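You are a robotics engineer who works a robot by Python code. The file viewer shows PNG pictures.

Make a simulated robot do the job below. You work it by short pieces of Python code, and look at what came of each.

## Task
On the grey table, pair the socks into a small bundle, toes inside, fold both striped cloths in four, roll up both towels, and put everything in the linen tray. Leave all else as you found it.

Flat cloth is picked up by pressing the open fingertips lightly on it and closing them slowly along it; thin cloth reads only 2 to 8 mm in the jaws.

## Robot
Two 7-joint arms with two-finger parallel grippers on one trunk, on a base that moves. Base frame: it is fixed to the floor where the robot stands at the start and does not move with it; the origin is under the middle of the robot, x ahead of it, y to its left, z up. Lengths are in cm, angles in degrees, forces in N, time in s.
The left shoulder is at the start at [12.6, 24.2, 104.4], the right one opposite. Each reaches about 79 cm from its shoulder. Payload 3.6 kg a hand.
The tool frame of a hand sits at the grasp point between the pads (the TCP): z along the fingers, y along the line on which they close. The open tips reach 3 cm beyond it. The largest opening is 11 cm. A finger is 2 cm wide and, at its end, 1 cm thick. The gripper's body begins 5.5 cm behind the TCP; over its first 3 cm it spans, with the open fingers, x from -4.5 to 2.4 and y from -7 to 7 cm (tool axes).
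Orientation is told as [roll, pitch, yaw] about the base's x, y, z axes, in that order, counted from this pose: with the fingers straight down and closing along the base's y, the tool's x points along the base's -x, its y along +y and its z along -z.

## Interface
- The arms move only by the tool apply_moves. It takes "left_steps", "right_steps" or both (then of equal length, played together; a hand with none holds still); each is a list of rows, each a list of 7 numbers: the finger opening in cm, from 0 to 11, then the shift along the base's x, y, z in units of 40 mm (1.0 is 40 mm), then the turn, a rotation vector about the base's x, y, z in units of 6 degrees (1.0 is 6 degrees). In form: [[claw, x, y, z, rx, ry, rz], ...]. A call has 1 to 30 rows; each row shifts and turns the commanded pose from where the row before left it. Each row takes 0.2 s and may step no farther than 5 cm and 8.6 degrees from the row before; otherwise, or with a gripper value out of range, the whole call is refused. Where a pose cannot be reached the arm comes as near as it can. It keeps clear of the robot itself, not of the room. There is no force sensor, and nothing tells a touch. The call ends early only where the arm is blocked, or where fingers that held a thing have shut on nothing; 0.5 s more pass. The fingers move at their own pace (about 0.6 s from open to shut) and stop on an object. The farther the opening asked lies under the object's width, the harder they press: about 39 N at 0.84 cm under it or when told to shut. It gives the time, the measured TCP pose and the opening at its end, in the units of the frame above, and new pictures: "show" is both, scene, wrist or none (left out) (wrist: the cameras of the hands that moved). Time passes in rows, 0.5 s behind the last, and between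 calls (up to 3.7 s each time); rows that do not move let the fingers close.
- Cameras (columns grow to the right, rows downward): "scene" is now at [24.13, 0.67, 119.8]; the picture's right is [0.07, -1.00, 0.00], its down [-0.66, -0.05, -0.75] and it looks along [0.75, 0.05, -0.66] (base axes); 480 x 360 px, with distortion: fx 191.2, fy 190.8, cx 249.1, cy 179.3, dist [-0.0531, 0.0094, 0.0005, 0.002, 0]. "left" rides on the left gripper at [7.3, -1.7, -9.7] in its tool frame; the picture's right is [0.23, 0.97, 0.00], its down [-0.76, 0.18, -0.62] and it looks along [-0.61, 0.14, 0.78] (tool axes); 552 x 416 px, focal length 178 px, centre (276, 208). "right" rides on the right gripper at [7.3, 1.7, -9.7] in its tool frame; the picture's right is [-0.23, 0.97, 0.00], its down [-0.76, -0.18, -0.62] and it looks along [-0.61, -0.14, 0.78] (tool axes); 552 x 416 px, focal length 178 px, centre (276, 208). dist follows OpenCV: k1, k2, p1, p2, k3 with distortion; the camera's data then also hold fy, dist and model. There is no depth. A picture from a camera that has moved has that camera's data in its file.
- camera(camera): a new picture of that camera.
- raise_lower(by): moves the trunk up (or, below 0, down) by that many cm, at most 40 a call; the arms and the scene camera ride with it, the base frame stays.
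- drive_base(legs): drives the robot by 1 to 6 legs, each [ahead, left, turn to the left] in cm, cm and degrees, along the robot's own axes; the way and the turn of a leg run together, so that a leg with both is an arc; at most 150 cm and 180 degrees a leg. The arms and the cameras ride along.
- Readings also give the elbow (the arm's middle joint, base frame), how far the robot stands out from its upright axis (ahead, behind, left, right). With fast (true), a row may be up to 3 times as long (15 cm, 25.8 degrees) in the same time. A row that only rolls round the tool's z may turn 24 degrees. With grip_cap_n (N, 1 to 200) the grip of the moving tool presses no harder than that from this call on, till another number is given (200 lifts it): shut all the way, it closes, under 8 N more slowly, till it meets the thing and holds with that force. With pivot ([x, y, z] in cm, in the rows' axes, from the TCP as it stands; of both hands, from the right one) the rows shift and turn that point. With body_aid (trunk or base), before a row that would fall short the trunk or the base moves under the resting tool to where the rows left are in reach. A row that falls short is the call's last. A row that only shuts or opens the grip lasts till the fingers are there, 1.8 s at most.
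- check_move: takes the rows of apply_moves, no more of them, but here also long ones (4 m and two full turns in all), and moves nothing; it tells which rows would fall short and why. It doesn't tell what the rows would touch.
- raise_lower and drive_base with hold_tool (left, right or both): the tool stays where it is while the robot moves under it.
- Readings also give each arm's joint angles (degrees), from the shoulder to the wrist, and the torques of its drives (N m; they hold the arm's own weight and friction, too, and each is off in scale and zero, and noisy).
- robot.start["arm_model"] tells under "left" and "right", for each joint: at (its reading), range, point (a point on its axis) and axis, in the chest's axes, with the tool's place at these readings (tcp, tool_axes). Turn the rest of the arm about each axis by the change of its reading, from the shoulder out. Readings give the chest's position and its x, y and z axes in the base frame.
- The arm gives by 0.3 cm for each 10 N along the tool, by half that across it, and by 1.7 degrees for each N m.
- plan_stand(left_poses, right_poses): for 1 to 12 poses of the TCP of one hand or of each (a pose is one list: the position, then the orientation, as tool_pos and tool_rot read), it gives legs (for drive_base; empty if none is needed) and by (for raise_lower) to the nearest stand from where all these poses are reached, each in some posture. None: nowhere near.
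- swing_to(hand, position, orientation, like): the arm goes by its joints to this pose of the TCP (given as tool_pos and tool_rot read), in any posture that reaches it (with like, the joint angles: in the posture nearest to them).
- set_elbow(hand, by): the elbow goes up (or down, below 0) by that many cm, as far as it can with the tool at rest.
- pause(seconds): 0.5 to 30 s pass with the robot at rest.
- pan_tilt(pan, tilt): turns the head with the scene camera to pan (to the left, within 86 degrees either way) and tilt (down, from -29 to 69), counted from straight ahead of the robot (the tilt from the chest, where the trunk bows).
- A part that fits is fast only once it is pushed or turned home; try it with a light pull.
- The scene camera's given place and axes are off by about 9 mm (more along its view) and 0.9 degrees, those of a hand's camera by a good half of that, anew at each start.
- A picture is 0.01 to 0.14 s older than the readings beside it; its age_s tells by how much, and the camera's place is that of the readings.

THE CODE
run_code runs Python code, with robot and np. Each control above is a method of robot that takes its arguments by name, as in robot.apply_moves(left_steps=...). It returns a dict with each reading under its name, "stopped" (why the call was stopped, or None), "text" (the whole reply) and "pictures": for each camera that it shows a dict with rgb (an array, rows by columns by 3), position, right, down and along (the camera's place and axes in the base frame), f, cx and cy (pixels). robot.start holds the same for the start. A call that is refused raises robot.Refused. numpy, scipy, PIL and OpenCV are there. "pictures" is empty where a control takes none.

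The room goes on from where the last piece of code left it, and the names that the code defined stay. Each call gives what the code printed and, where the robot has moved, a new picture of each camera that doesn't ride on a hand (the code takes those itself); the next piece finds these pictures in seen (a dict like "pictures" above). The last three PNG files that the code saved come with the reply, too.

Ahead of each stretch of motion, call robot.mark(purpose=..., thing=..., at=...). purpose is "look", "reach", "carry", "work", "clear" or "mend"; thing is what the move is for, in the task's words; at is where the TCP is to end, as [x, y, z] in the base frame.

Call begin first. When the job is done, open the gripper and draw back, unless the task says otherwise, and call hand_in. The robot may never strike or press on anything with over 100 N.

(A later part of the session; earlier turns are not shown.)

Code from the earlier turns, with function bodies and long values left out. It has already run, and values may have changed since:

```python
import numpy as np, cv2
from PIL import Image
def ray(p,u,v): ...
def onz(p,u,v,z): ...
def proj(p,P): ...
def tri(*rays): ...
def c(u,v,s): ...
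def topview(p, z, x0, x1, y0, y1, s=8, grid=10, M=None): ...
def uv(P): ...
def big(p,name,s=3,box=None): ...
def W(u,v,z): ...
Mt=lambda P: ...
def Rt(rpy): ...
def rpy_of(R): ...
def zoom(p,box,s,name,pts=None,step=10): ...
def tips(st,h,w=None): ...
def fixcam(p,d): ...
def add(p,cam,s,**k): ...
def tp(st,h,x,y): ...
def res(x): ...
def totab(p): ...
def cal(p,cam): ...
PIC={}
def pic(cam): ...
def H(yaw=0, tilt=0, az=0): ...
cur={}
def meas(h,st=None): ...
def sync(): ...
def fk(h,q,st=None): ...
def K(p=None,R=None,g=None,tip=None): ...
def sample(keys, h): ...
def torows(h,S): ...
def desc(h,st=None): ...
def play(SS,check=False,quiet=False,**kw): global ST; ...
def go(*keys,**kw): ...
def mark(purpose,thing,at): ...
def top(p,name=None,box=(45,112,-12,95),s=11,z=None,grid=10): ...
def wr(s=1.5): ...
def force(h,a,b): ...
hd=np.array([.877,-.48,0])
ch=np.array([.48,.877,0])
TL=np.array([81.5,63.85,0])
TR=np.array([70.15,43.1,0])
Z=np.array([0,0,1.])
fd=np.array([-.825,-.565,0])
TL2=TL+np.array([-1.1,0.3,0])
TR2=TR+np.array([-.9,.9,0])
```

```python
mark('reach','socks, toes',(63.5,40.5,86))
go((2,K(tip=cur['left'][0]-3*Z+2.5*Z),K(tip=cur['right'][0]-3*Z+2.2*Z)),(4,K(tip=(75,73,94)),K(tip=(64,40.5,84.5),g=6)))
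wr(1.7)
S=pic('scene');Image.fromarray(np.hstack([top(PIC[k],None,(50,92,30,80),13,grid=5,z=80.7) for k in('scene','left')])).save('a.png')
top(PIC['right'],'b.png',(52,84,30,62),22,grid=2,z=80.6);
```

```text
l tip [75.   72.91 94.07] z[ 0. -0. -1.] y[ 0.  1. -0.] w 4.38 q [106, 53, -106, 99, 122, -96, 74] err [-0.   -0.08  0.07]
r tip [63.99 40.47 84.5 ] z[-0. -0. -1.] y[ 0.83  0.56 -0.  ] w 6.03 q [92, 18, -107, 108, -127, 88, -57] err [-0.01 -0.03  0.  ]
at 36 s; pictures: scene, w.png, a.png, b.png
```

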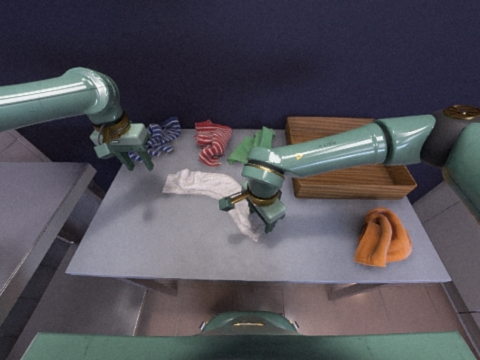

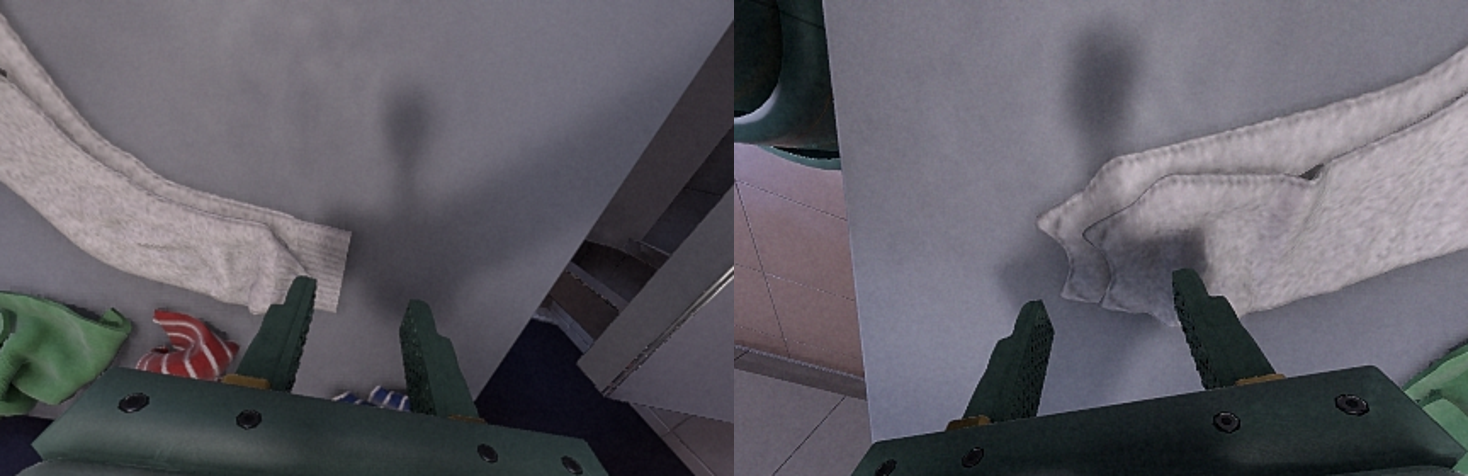

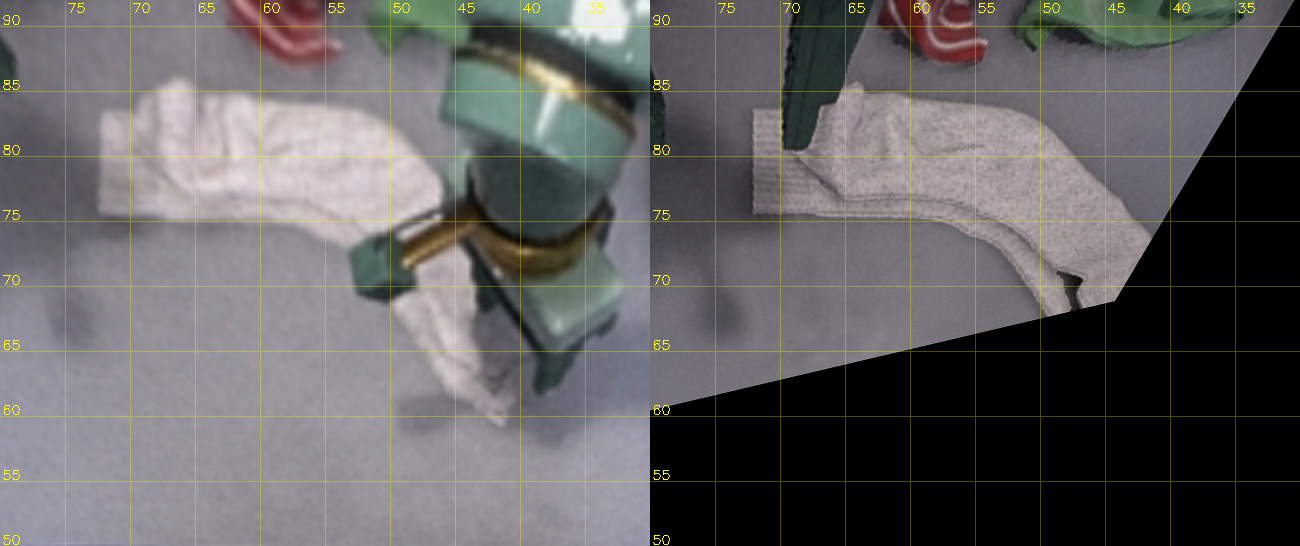

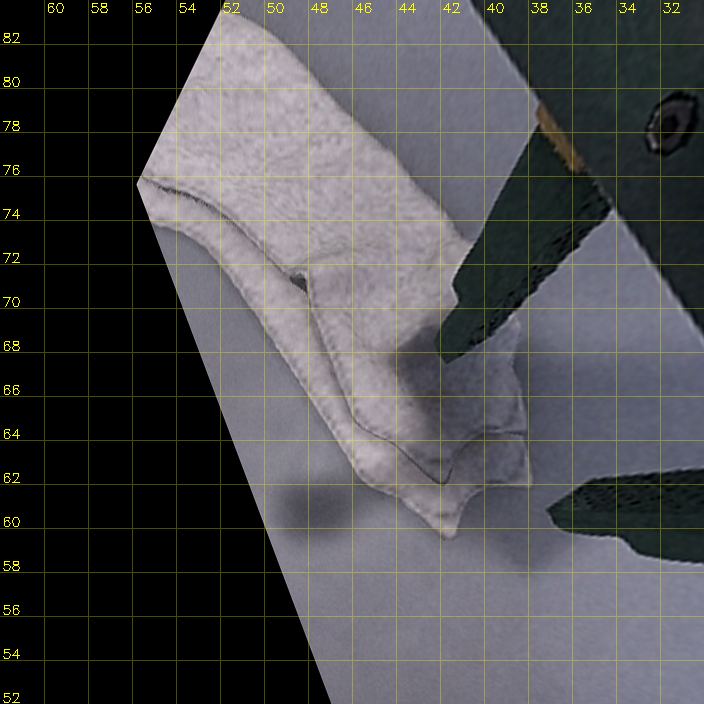

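```python
f=-fd
R1_=H(-55.6,5,34.4)
P=np.array([64.3,41.6,0])
go((4,None,K(tip=P+80.5*Z,R=R1_,g=4.6)))
go((7,None,K(tip=P+0.8*f+80.35*Z,g=0)),(1,None,K()))
wr(1.7);Image.open('w.png').save('w0.png')
mark('work','socks',(73,47.5,85))
go((4,None,K(tip=P+3.6*f+84.5*Z,R=H(-55.6))))
wr(1.7);big(pic('scene'),'a.png',7,(150,140,320,260))
```

```text
r tip [64.23 41.6  80.61] z[ 0.07  0.05 -1.  ] y[0.82 0.56 0.09] w 4.61 q [87, 17, -109, 107, -136, 83, -52] err [-0.07  0.    0.11]
r tip [64.92 42.04 80.55] z[ 0.07  0.05 -1.  ] y[0.82 0.56 0.09] w 0.46 q [87, 16, -109, 105, -135, 82, -52] err [-0.05 -0.01  0.2 ]
r tip [67.26 43.6  84.5 ] z[ 0.01 -0.   -1.  ] y[0.82 0.57 0.  ] w 0.43 q [92, 11, -106, 97, -124, 88, -62] err [-0.03 -0.03  0.  ]
at 42 s; pictures: scene, w0.png, w.png, a.png
```

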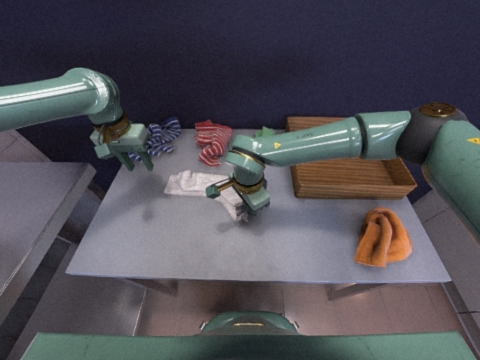

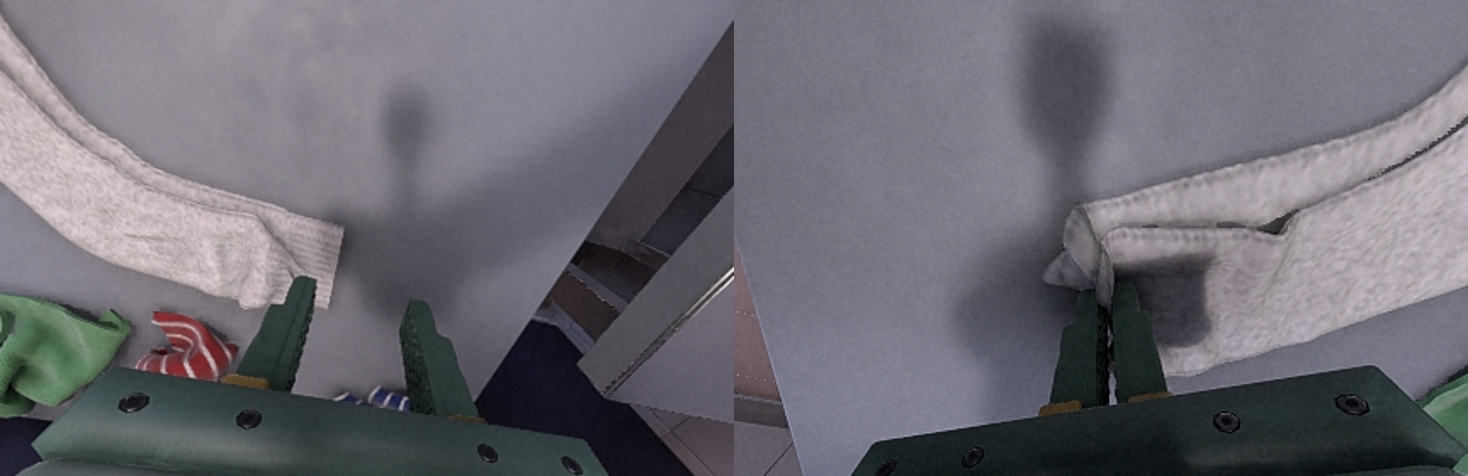

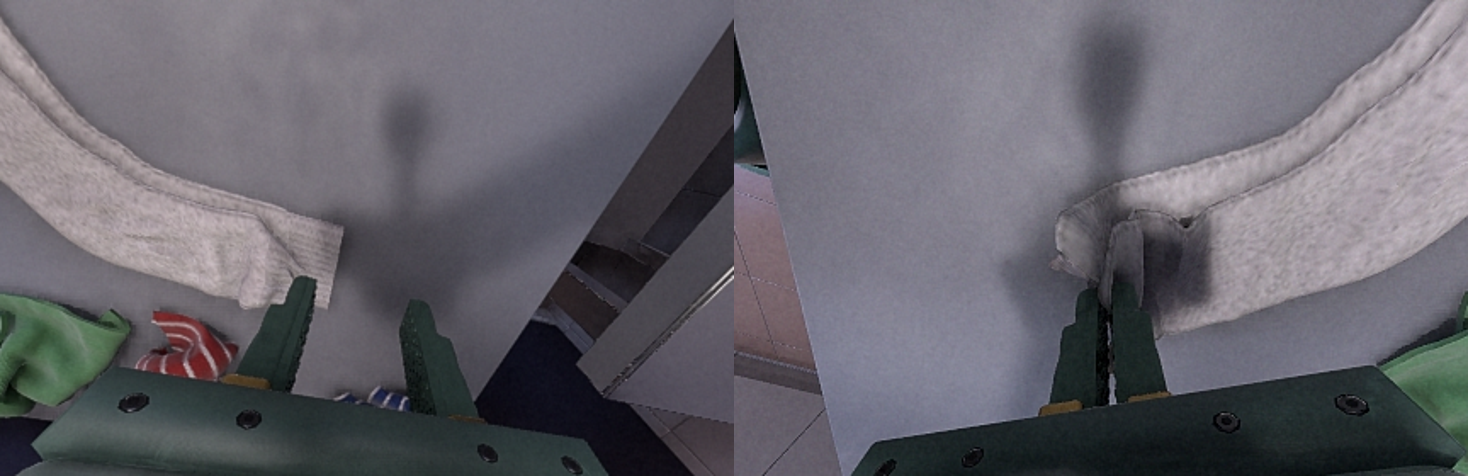

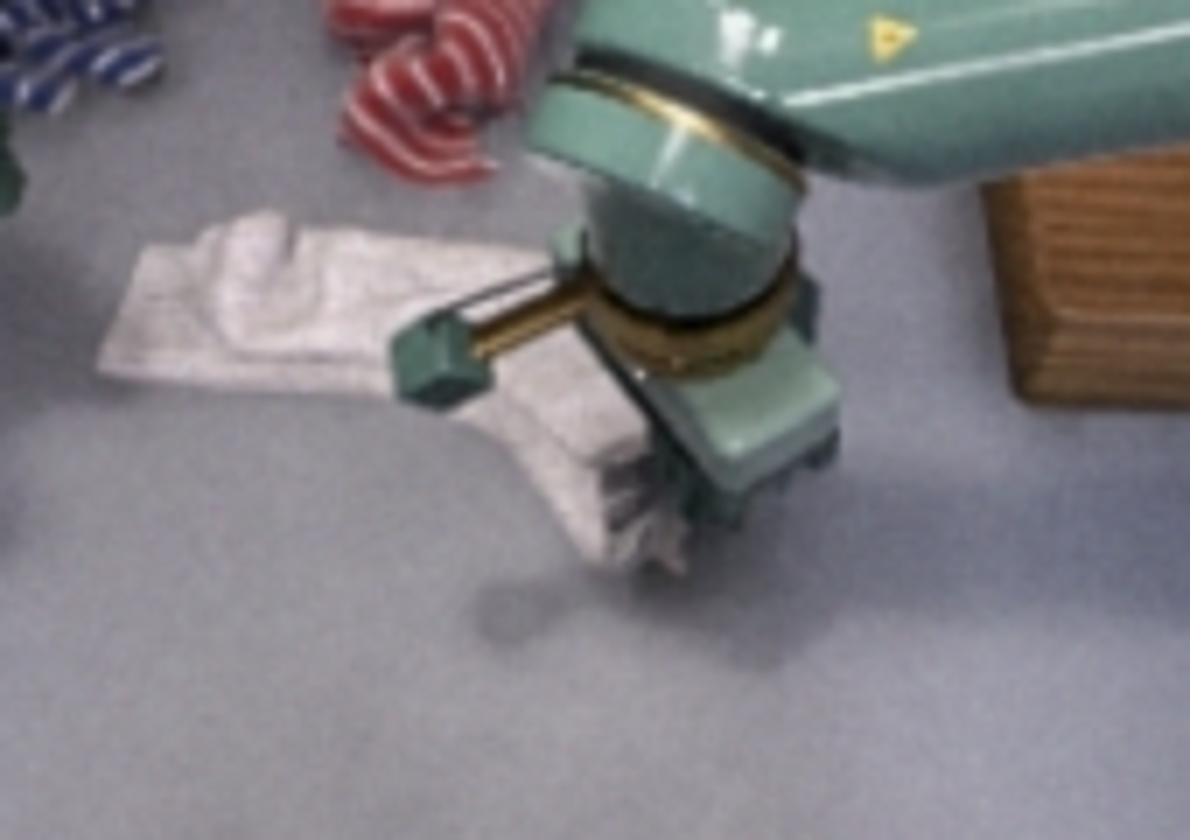

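```python
sd=np.array([-.565,.825,0])
go((3,None,K(tip=P+7.4*f+86.3*Z+.2*sd)),(5,None,K(tip=P+13*f+82.8*Z+.4*sd,R=H(-55.6,-10,34.4))))
wr(1.7);big(pic('scene'),'a.png',7,(150,140,320,260))
```

```text
r tip [74.72 49.24 82.8 ] z[-0.14 -0.09 -0.99] y[ 0.81  0.56 -0.17] w 0.43 q [89, -12, -108, 47, -110, 97, -94] err [-0.09 -0.04  0.01]
at 46 s; pictures: scene, w.png, a.png
```

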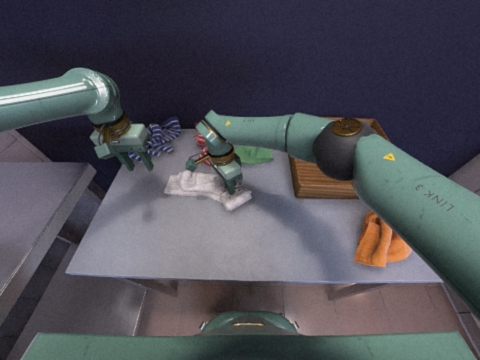

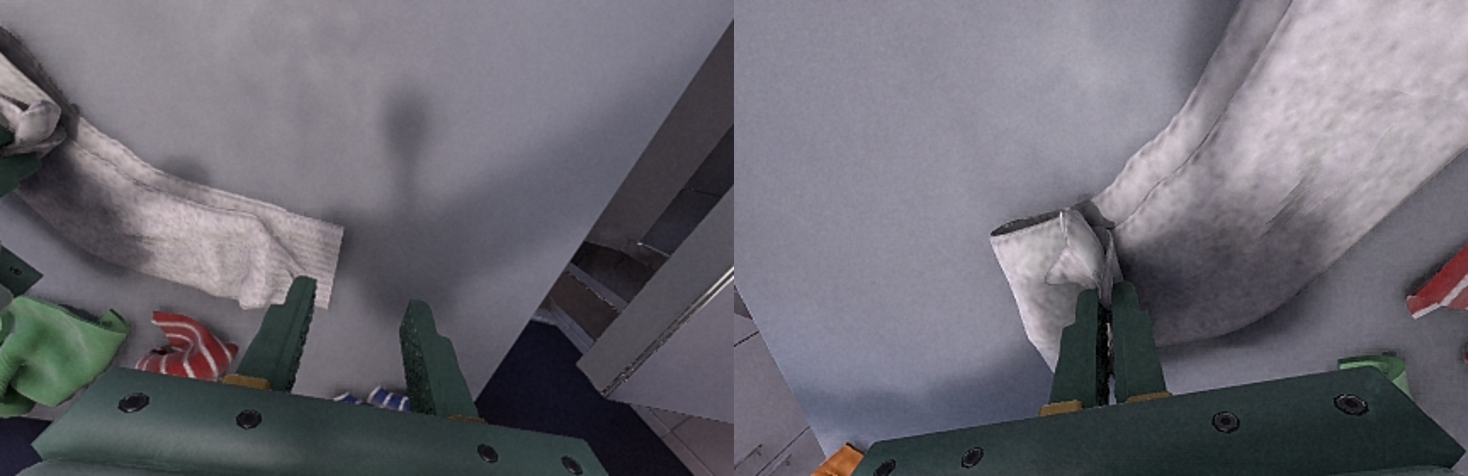

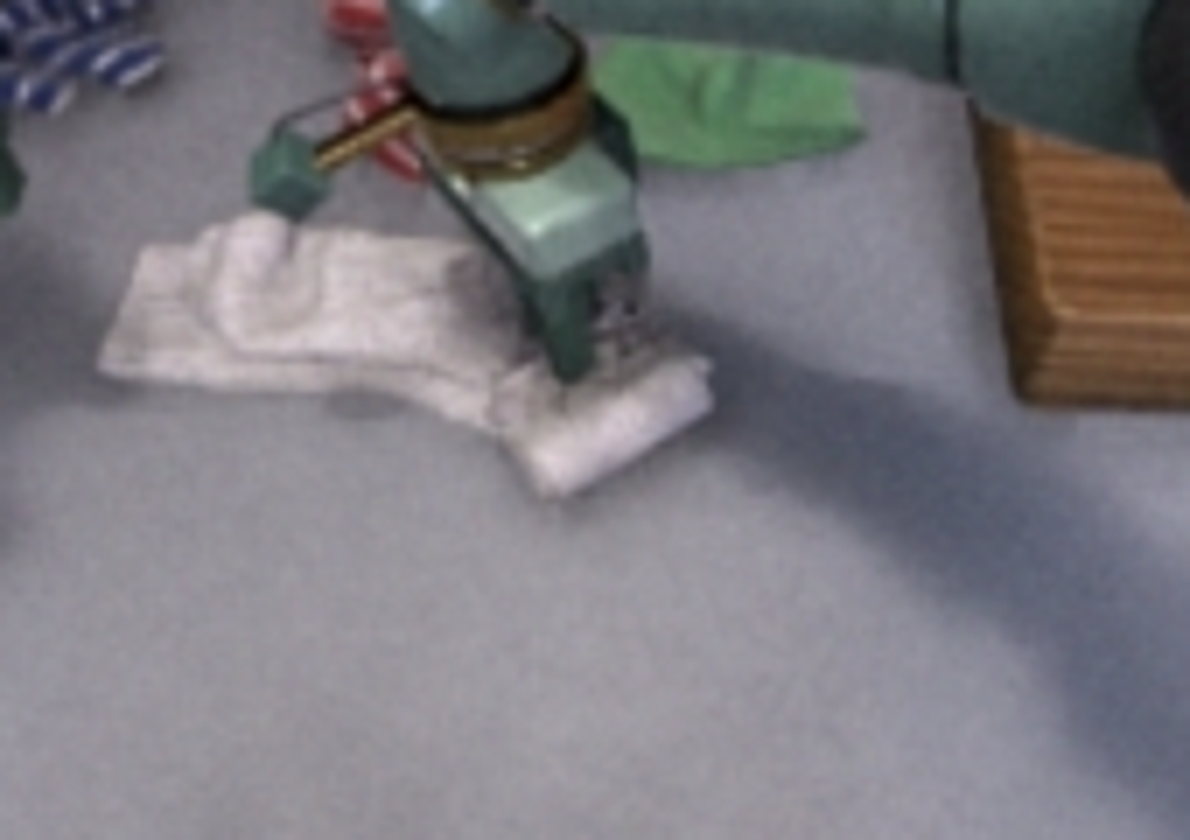

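```python
go((2,None,K(tip=P+13.4*f+82.0*Z+.4*sd)),(3,None,K(tip=P+14.4*f+82.1*Z+.4*sd,g=2.6,R=H(-55.6,-5,34.4))),(3,None,K(tip=P+14*f+86.3*Z+.4*sd,R=H(-55.6))),(3,None,K(tip=P+9*f+86.3*Z+.4*sd,R=H(-55.6,8,34.4),g=6)))
wr(1.7);big(pic('scene'),'a.png',7,(150,140,320,260))
top(PIC['right'],'b.png',(60,90,36,66),22,grid=2,z=81.3);
```

```text
r tip [71.36 47.03 86.33] z[ 0.12  0.08 -0.99] y[0.82 0.56 0.14] w 5.97 q [94, 8, -104, 92, -126, 83, -61] err [-0.14  0.01  0.03]
at 50 s; pictures: scene, w.png, a.png, b.png
```

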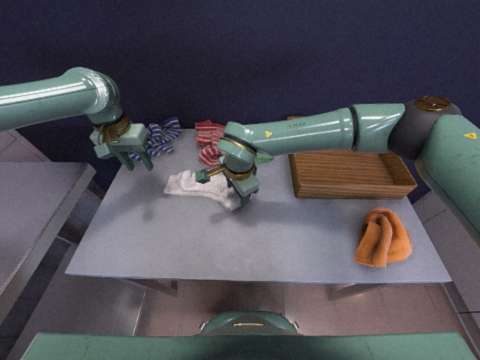

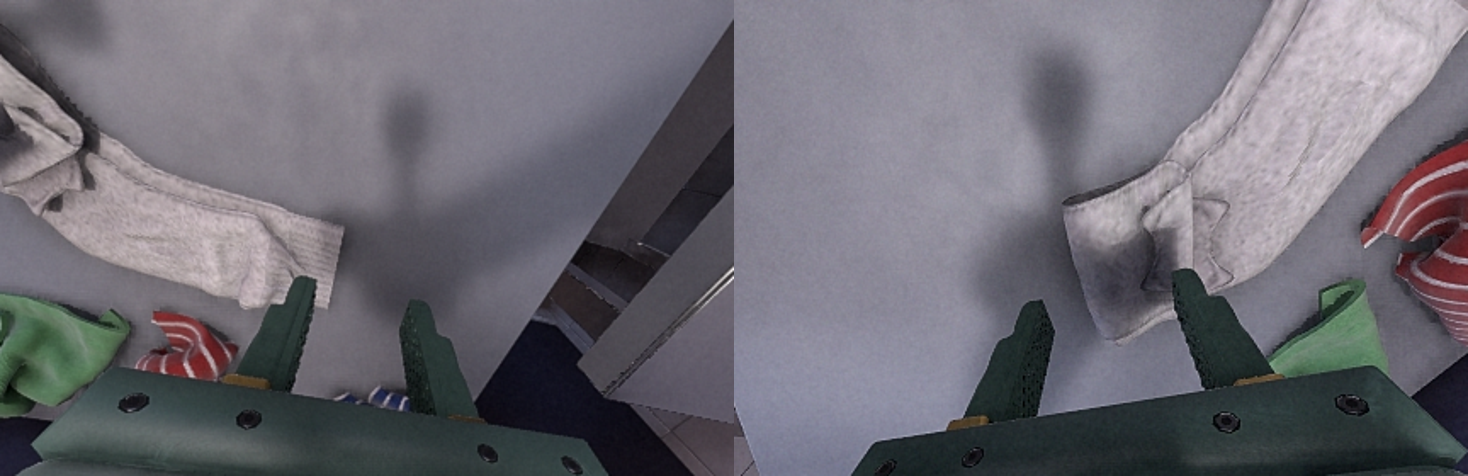

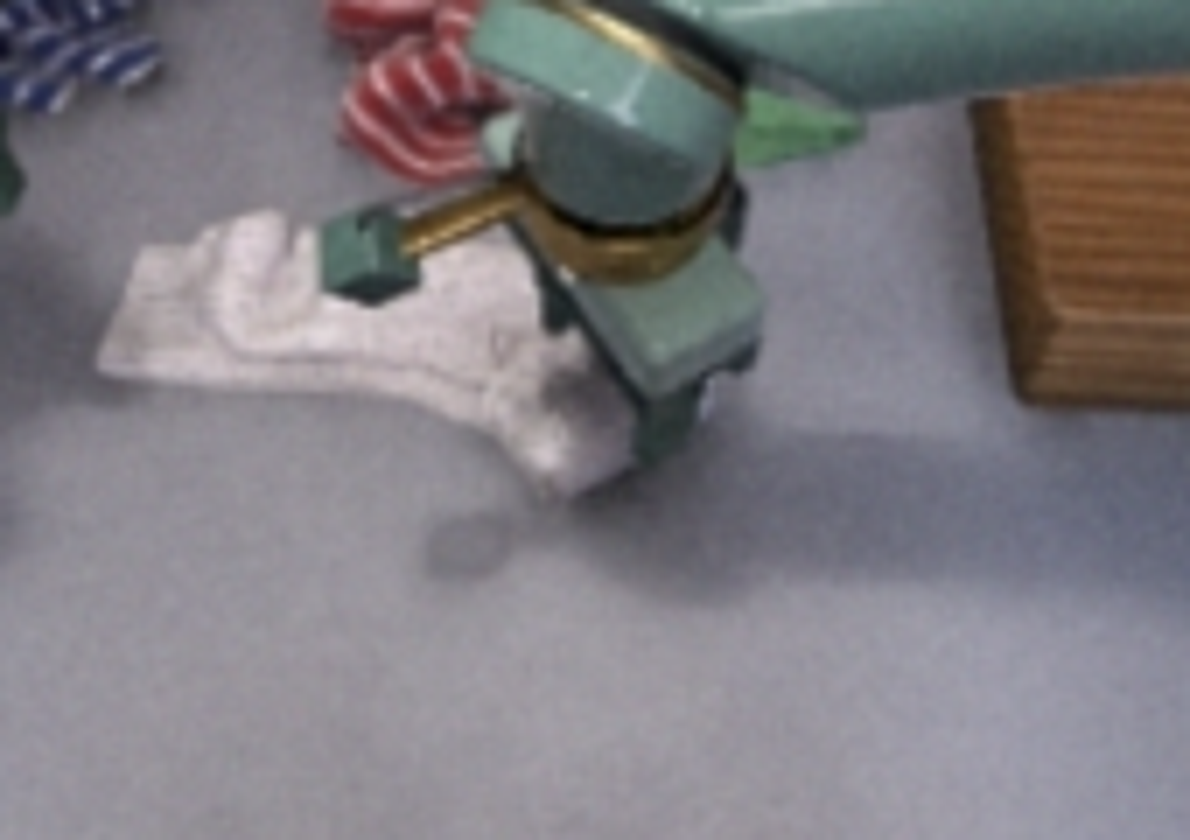

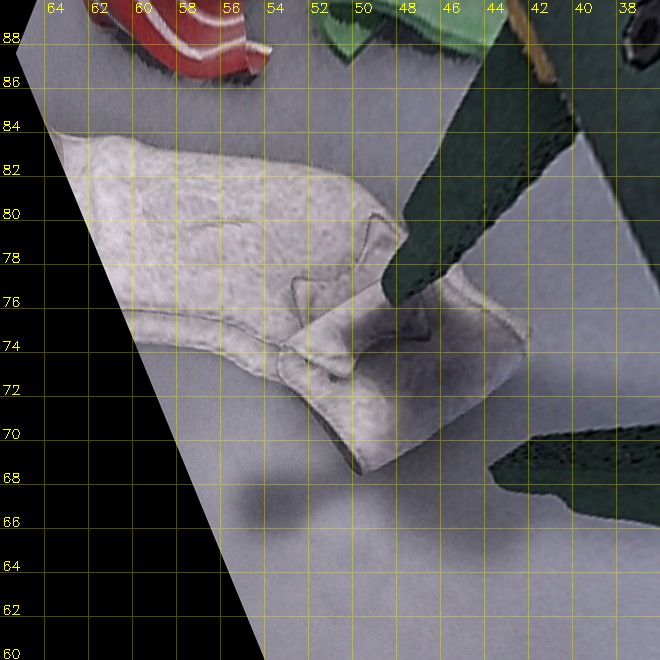

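```python
E=np.array([71.2,46.0,0])
mark('reach','socks',E+1.5*f+84*Z)
keys=[(5,K(tip=(73,66,93),R=H(-22,6,34.4)),K(tip=(66,35,92),R=H(-35))),(6,K(tip=E+1.5*f+1.5*sd+85.5*Z,R=H(-52,16,34.4),g=5),K(tip=(62,20,97),R=H(-15))),(3,K(tip=E+1.5*f+81.25*Z,R=H(-54,18,34.4)),K())]
go(*keys,check=True)
go(*keys)
wr(1.7);big(pic('scene'),'a.png',7,(150,140,320,260))
```

```text
rows 14 max step 4.1 cm 5.3 deg every row is in reach
l tip [72.35 46.77 81.4 ] z[ 0.25  0.17 -0.95] y[0.77 0.56 0.31] w 4.96 q [91, 8, -112, 93, 93, -94, 66] err [-0.08 -0.07  0.16]
r tip [61.83 19.98 97.05] z[-0.  0. -1.] y[0.26 0.97 0.  ] w 5.97 q [121, 59, -115, 133, -113, 93, -122] err [-0.17 -0.02  0.05]
at 53 s; pictures: scene, w.png, a.png
```

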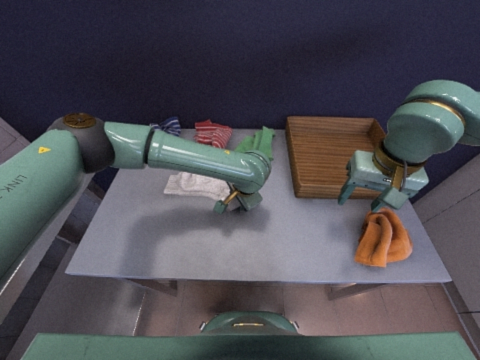

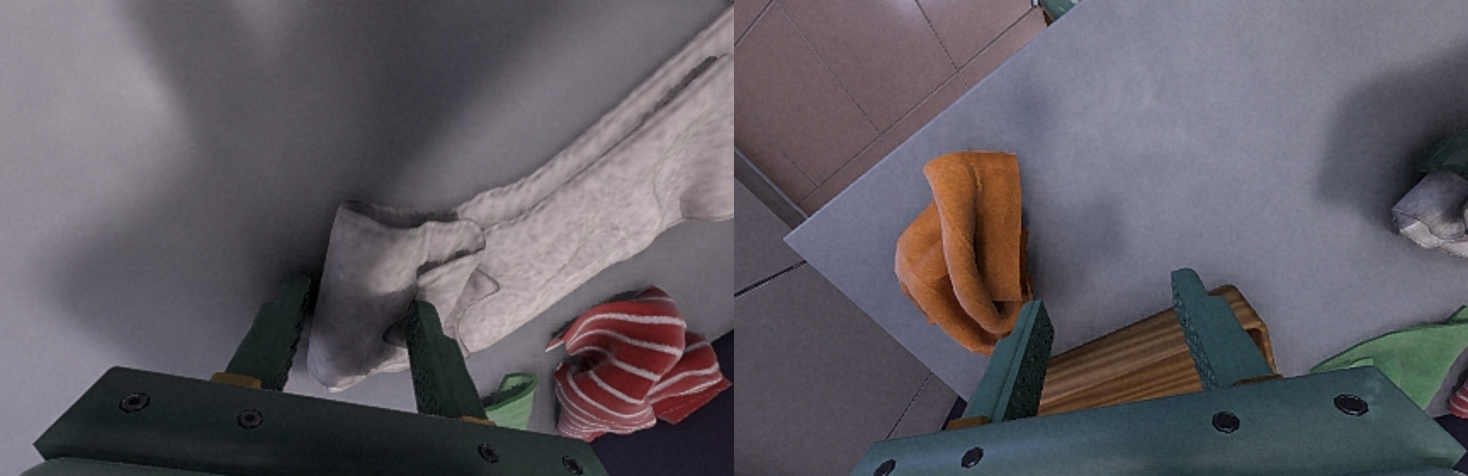

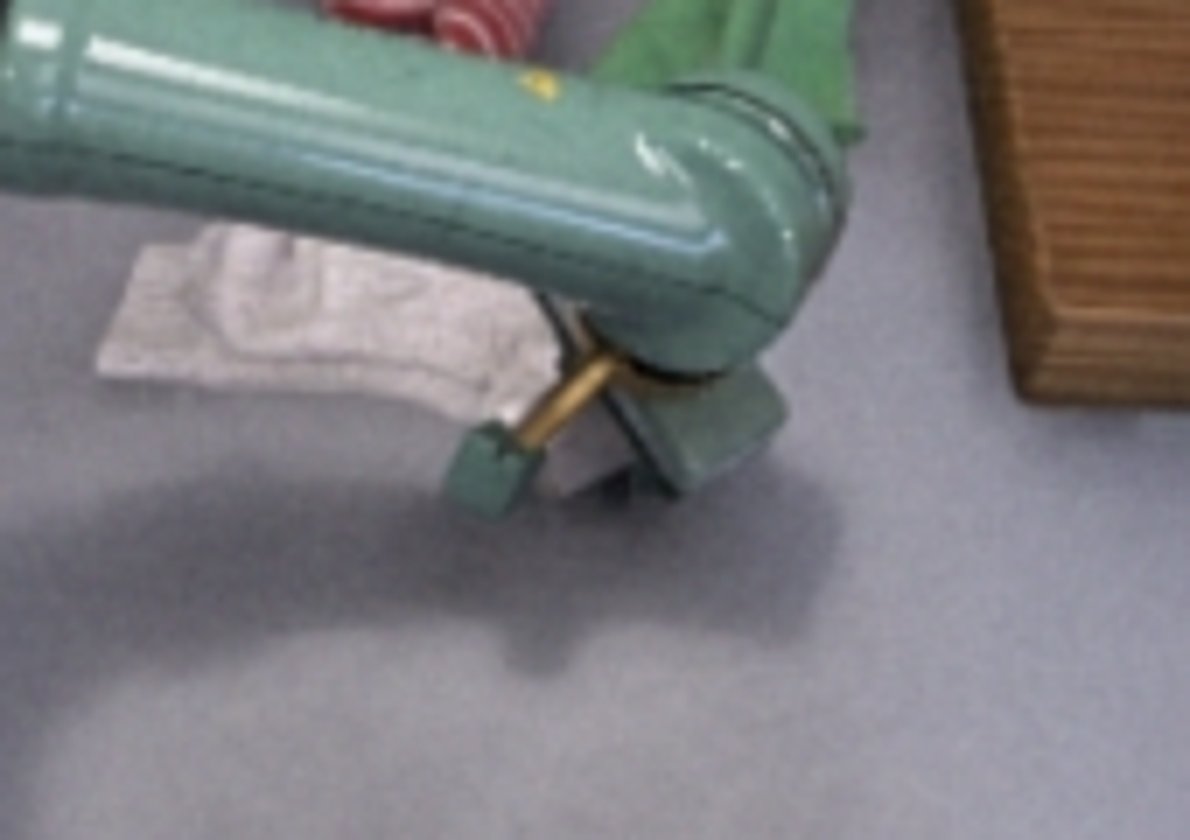

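```python
go((7,K(tip=E+3.0*f+81.0*Z,R=H(-54,28,34.4),g=0),None),(1,K(),None))
wr(1.7);Image.open('w.png').save('w0.png')
mark('work','socks',(79,58,86))
go((5,K(tip=E+5.5*f+85.3*Z,R=H(-47,8,40)),None))
wr(1.7);big(pic('scene'),'a.png',7,(150,140,320,260))
```

```text
l tip [73.59 47.58 81.24] z[ 0.39  0.26 -0.88] y[0.72 0.52 0.47] w 0.78 q [92, 4, -116, 93, 89, -98, 74] err [-0.08 -0.11  0.24]
l tip [75.71 49.09 85.34] z[ 0.11  0.09 -0.99] y[0.72 0.68 0.14] w 0.75 q [93, 14, -105, 87, 106, -92, 56] err [-0.04 -0.02  0.04]
at 56 s; pictures: scene, w0.png, w.png, a.png
```

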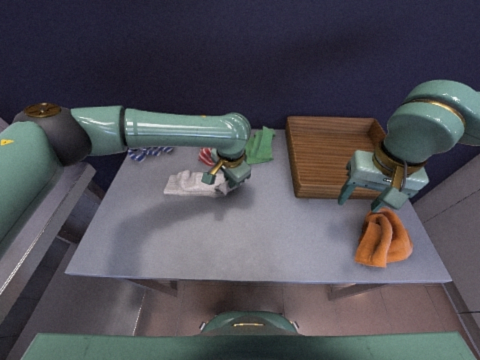

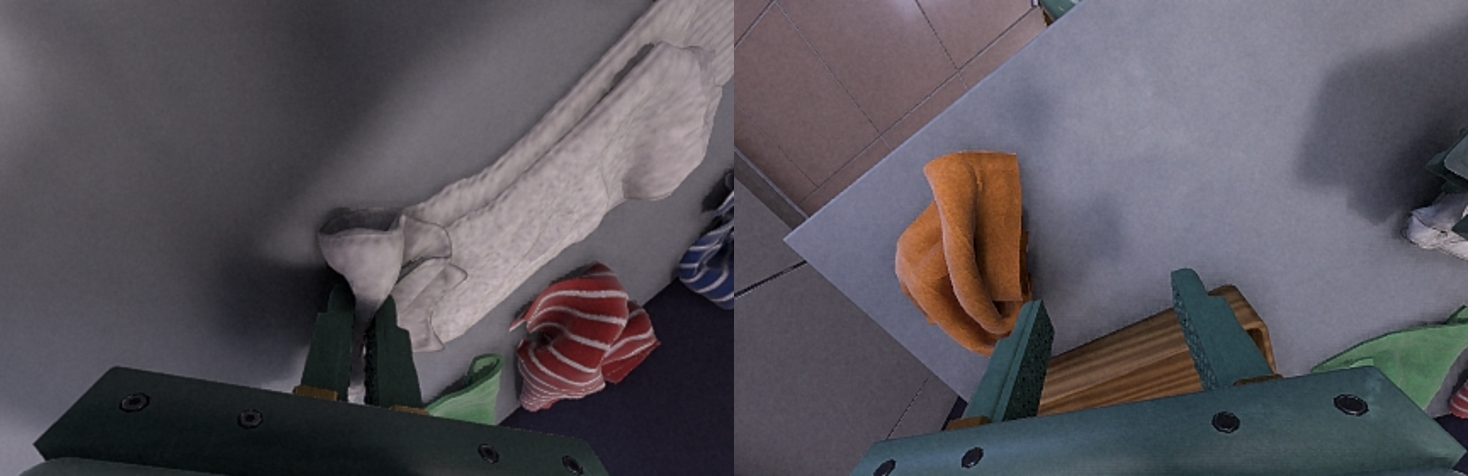

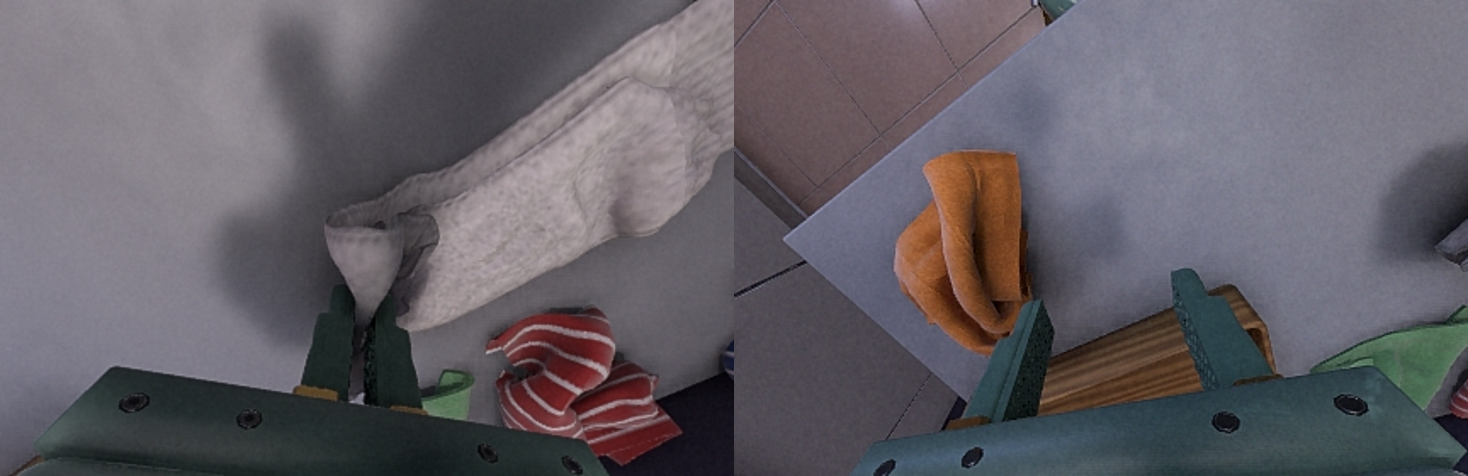

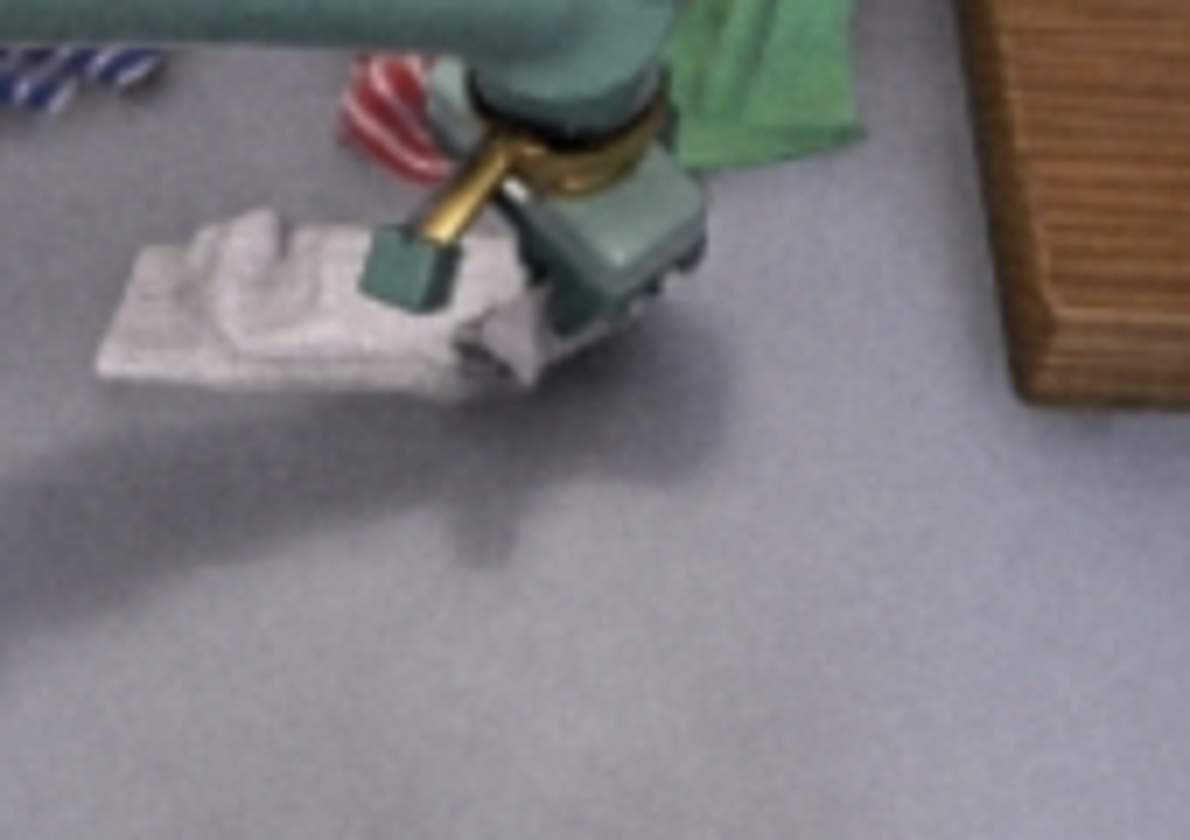

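```python
go((3,K(tip=(78,52.3,86.8),R=H(-30,-3,60)),None),(6,K(tip=(79.5,57.5,83.3),R=H(0,-32,90)),None))
wr(1.7);big(pic('scene'),'a.png',7,(150,140,320,260))
```

```text
l tip [79.47 57.48 83.32] z[ 0.   -0.53 -0.85] y[ 0.    0.85 -0.53] w 0.72 q [77, 39, -87, 78, 123, -68, 48] err [-0.04 -0.02  0.03]
at 59 s; pictures: scene, w.png, a.png
```

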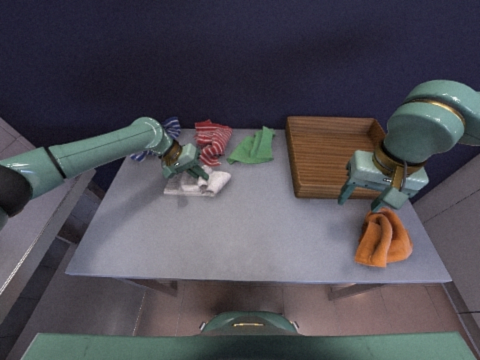

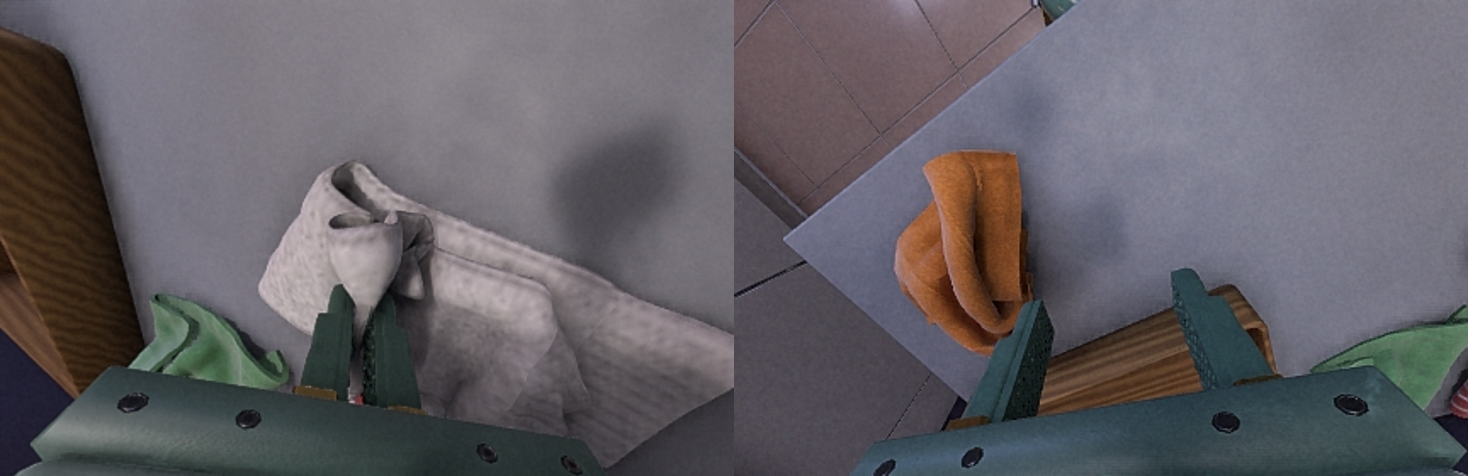

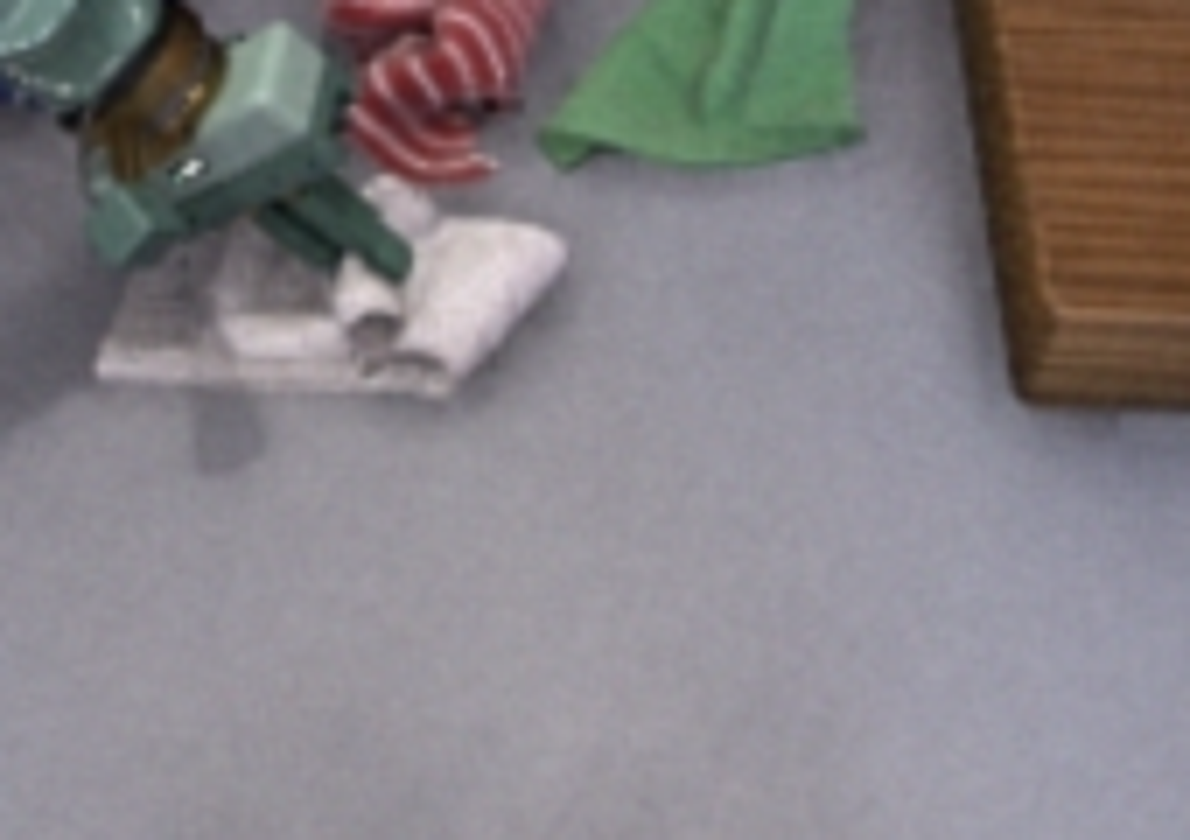

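```python
go((4,K(tip=(79.6,59.3,83.0),R=H(0,-45,90)),None))
wr(1.7);Image.open('w.png').save('w0.png')
go((3,K(tip=(79.6,59.4,83.4),g=2.4),None),(3,K(tip=(79.6,62.5,86.8),R=H(0,-28,90)),None),(5,K(tip=(79.6,57,88),R=H(-8,8,90),g=6),None))
wr(1.7);big(pic('scene'),'a.png',7,(150,140,320,260))
top(PIC['left'],'b.png',(66,92,44,76),24,grid=2,z=81.3);
```

```text
l tip [79.49 59.28 83.03] z[ 0.   -0.71 -0.71] y[ 0.    0.71 -0.71] w 0.70 q [69, 42, -78, 72, 136, -69, 30] err [-0.11 -0.03  0.04]
l tip [79.51 56.96 87.99] z[-0.    0.14 -0.99] y[0.14 0.98 0.14] w 6.00 q [97, 20, -105, 78, 118, -98, 81] err [-0.09 -0.04 -0.01]
at 64 s; pictures: scene, w.png, a.png, b.png
```

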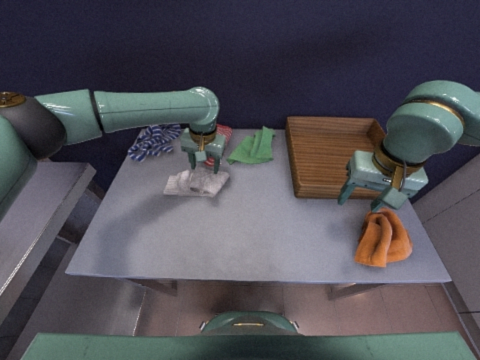

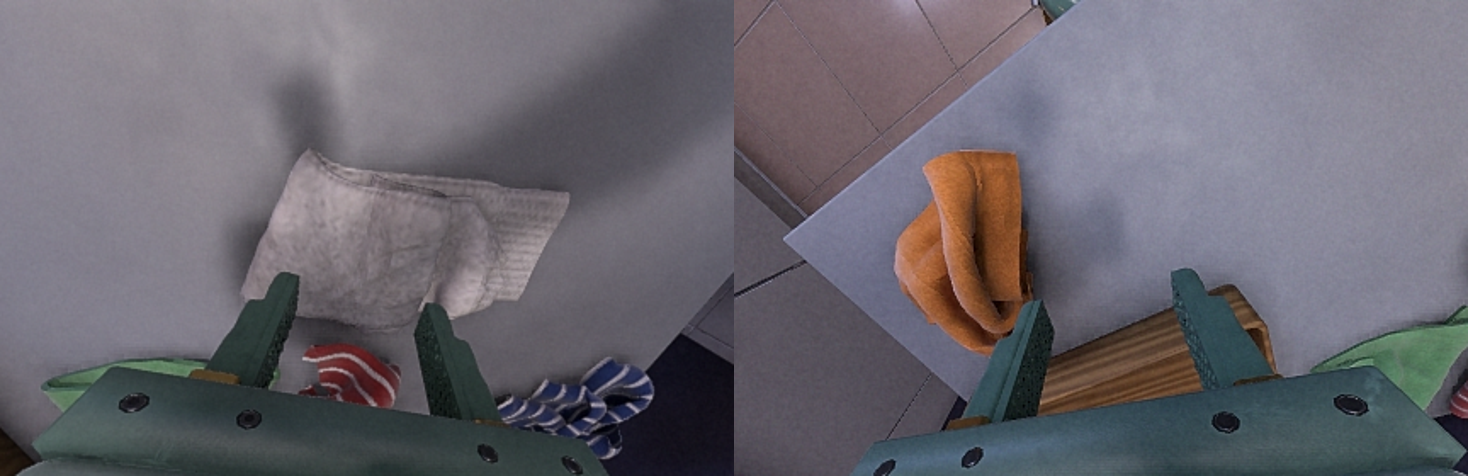

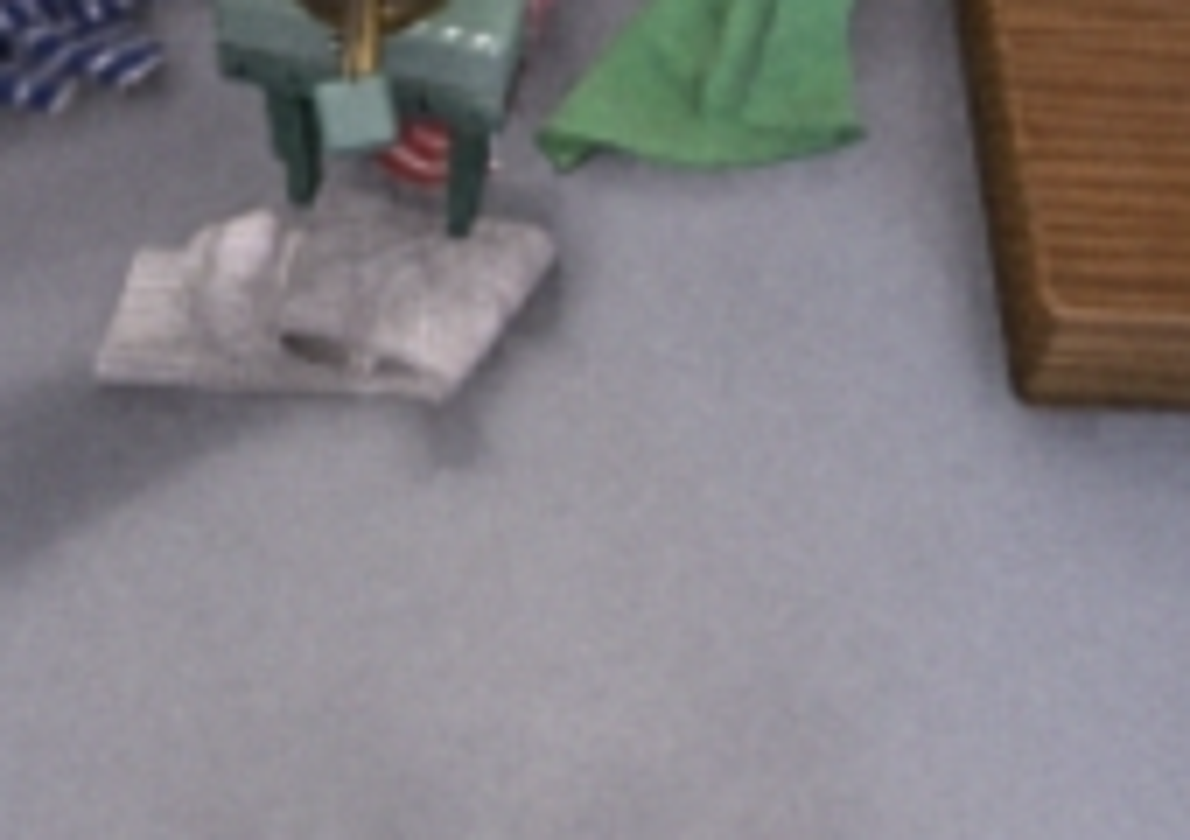

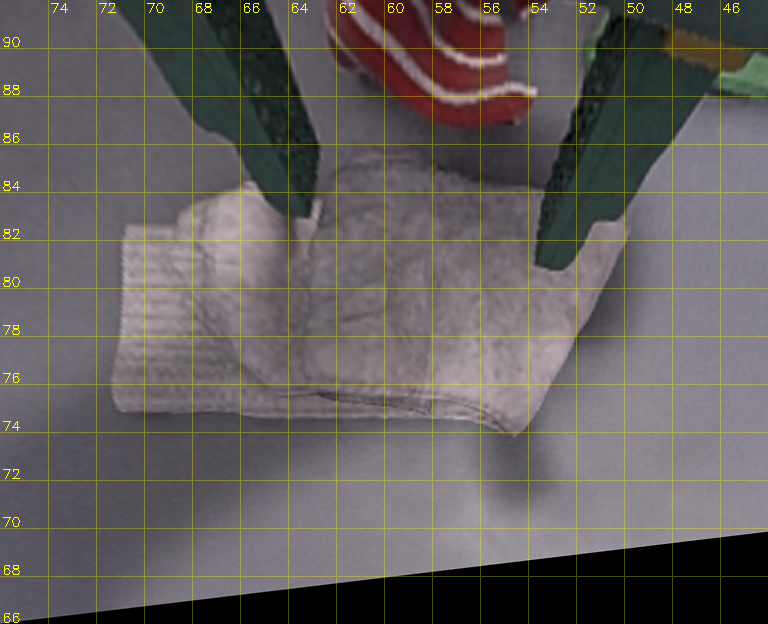

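```python
E=np.array([79.0,52.0,0]);n=np.array([.42,.907,0])
mark('reach','socks',E+1.5*n+84*Z)
go((4,K(tip=E+1.2*n+85*Z,R=H(-23,20,65),g=5.6),None),(3,K(tip=E+1.6*n+81.6*Z,R=H(-25,22,65)),None))
wr(1.7);Image.open('w.png').save('w0.png')
go((7,K(tip=E+3.4*n+81.3*Z,R=H(-25,32,65),g=0),None),(1,K(),None))
mark('work','socks',(79.5,64,87))
go((5,K(tip=E+5.3*n+85.5*Z-np.array([1,0,0]),R=H(-15,8,72)),None))
wr(1.7);big(pic('scene'),'a.png',7,(150,140,320,260))
```

```text
l tip [79.65 53.36 81.78] z[ 0.16  0.34 -0.93] y[0.39 0.84 0.37] w 5.71 q [91, 7, -111, 72, 103, -98, 76] err [-0.02 -0.08  0.19]
l tip [80.4  55.   81.38] z[ 0.23  0.48 -0.85] y[0.36 0.77 0.53] w 0.81 q [90, 3, -116, 69, 101, -103, 81] err [-0.03 -0.09  0.08]
l tip [80.23 56.79 85.61] z[ 0.04  0.13 -0.99] y[0.26 0.96 0.14] w 0.78 q [93, 20, -104, 78, 111, -94, 73] err [ 0.01 -0.01  0.11]
at 70 s; pictures: scene, w0.png, w.png, a.png
```

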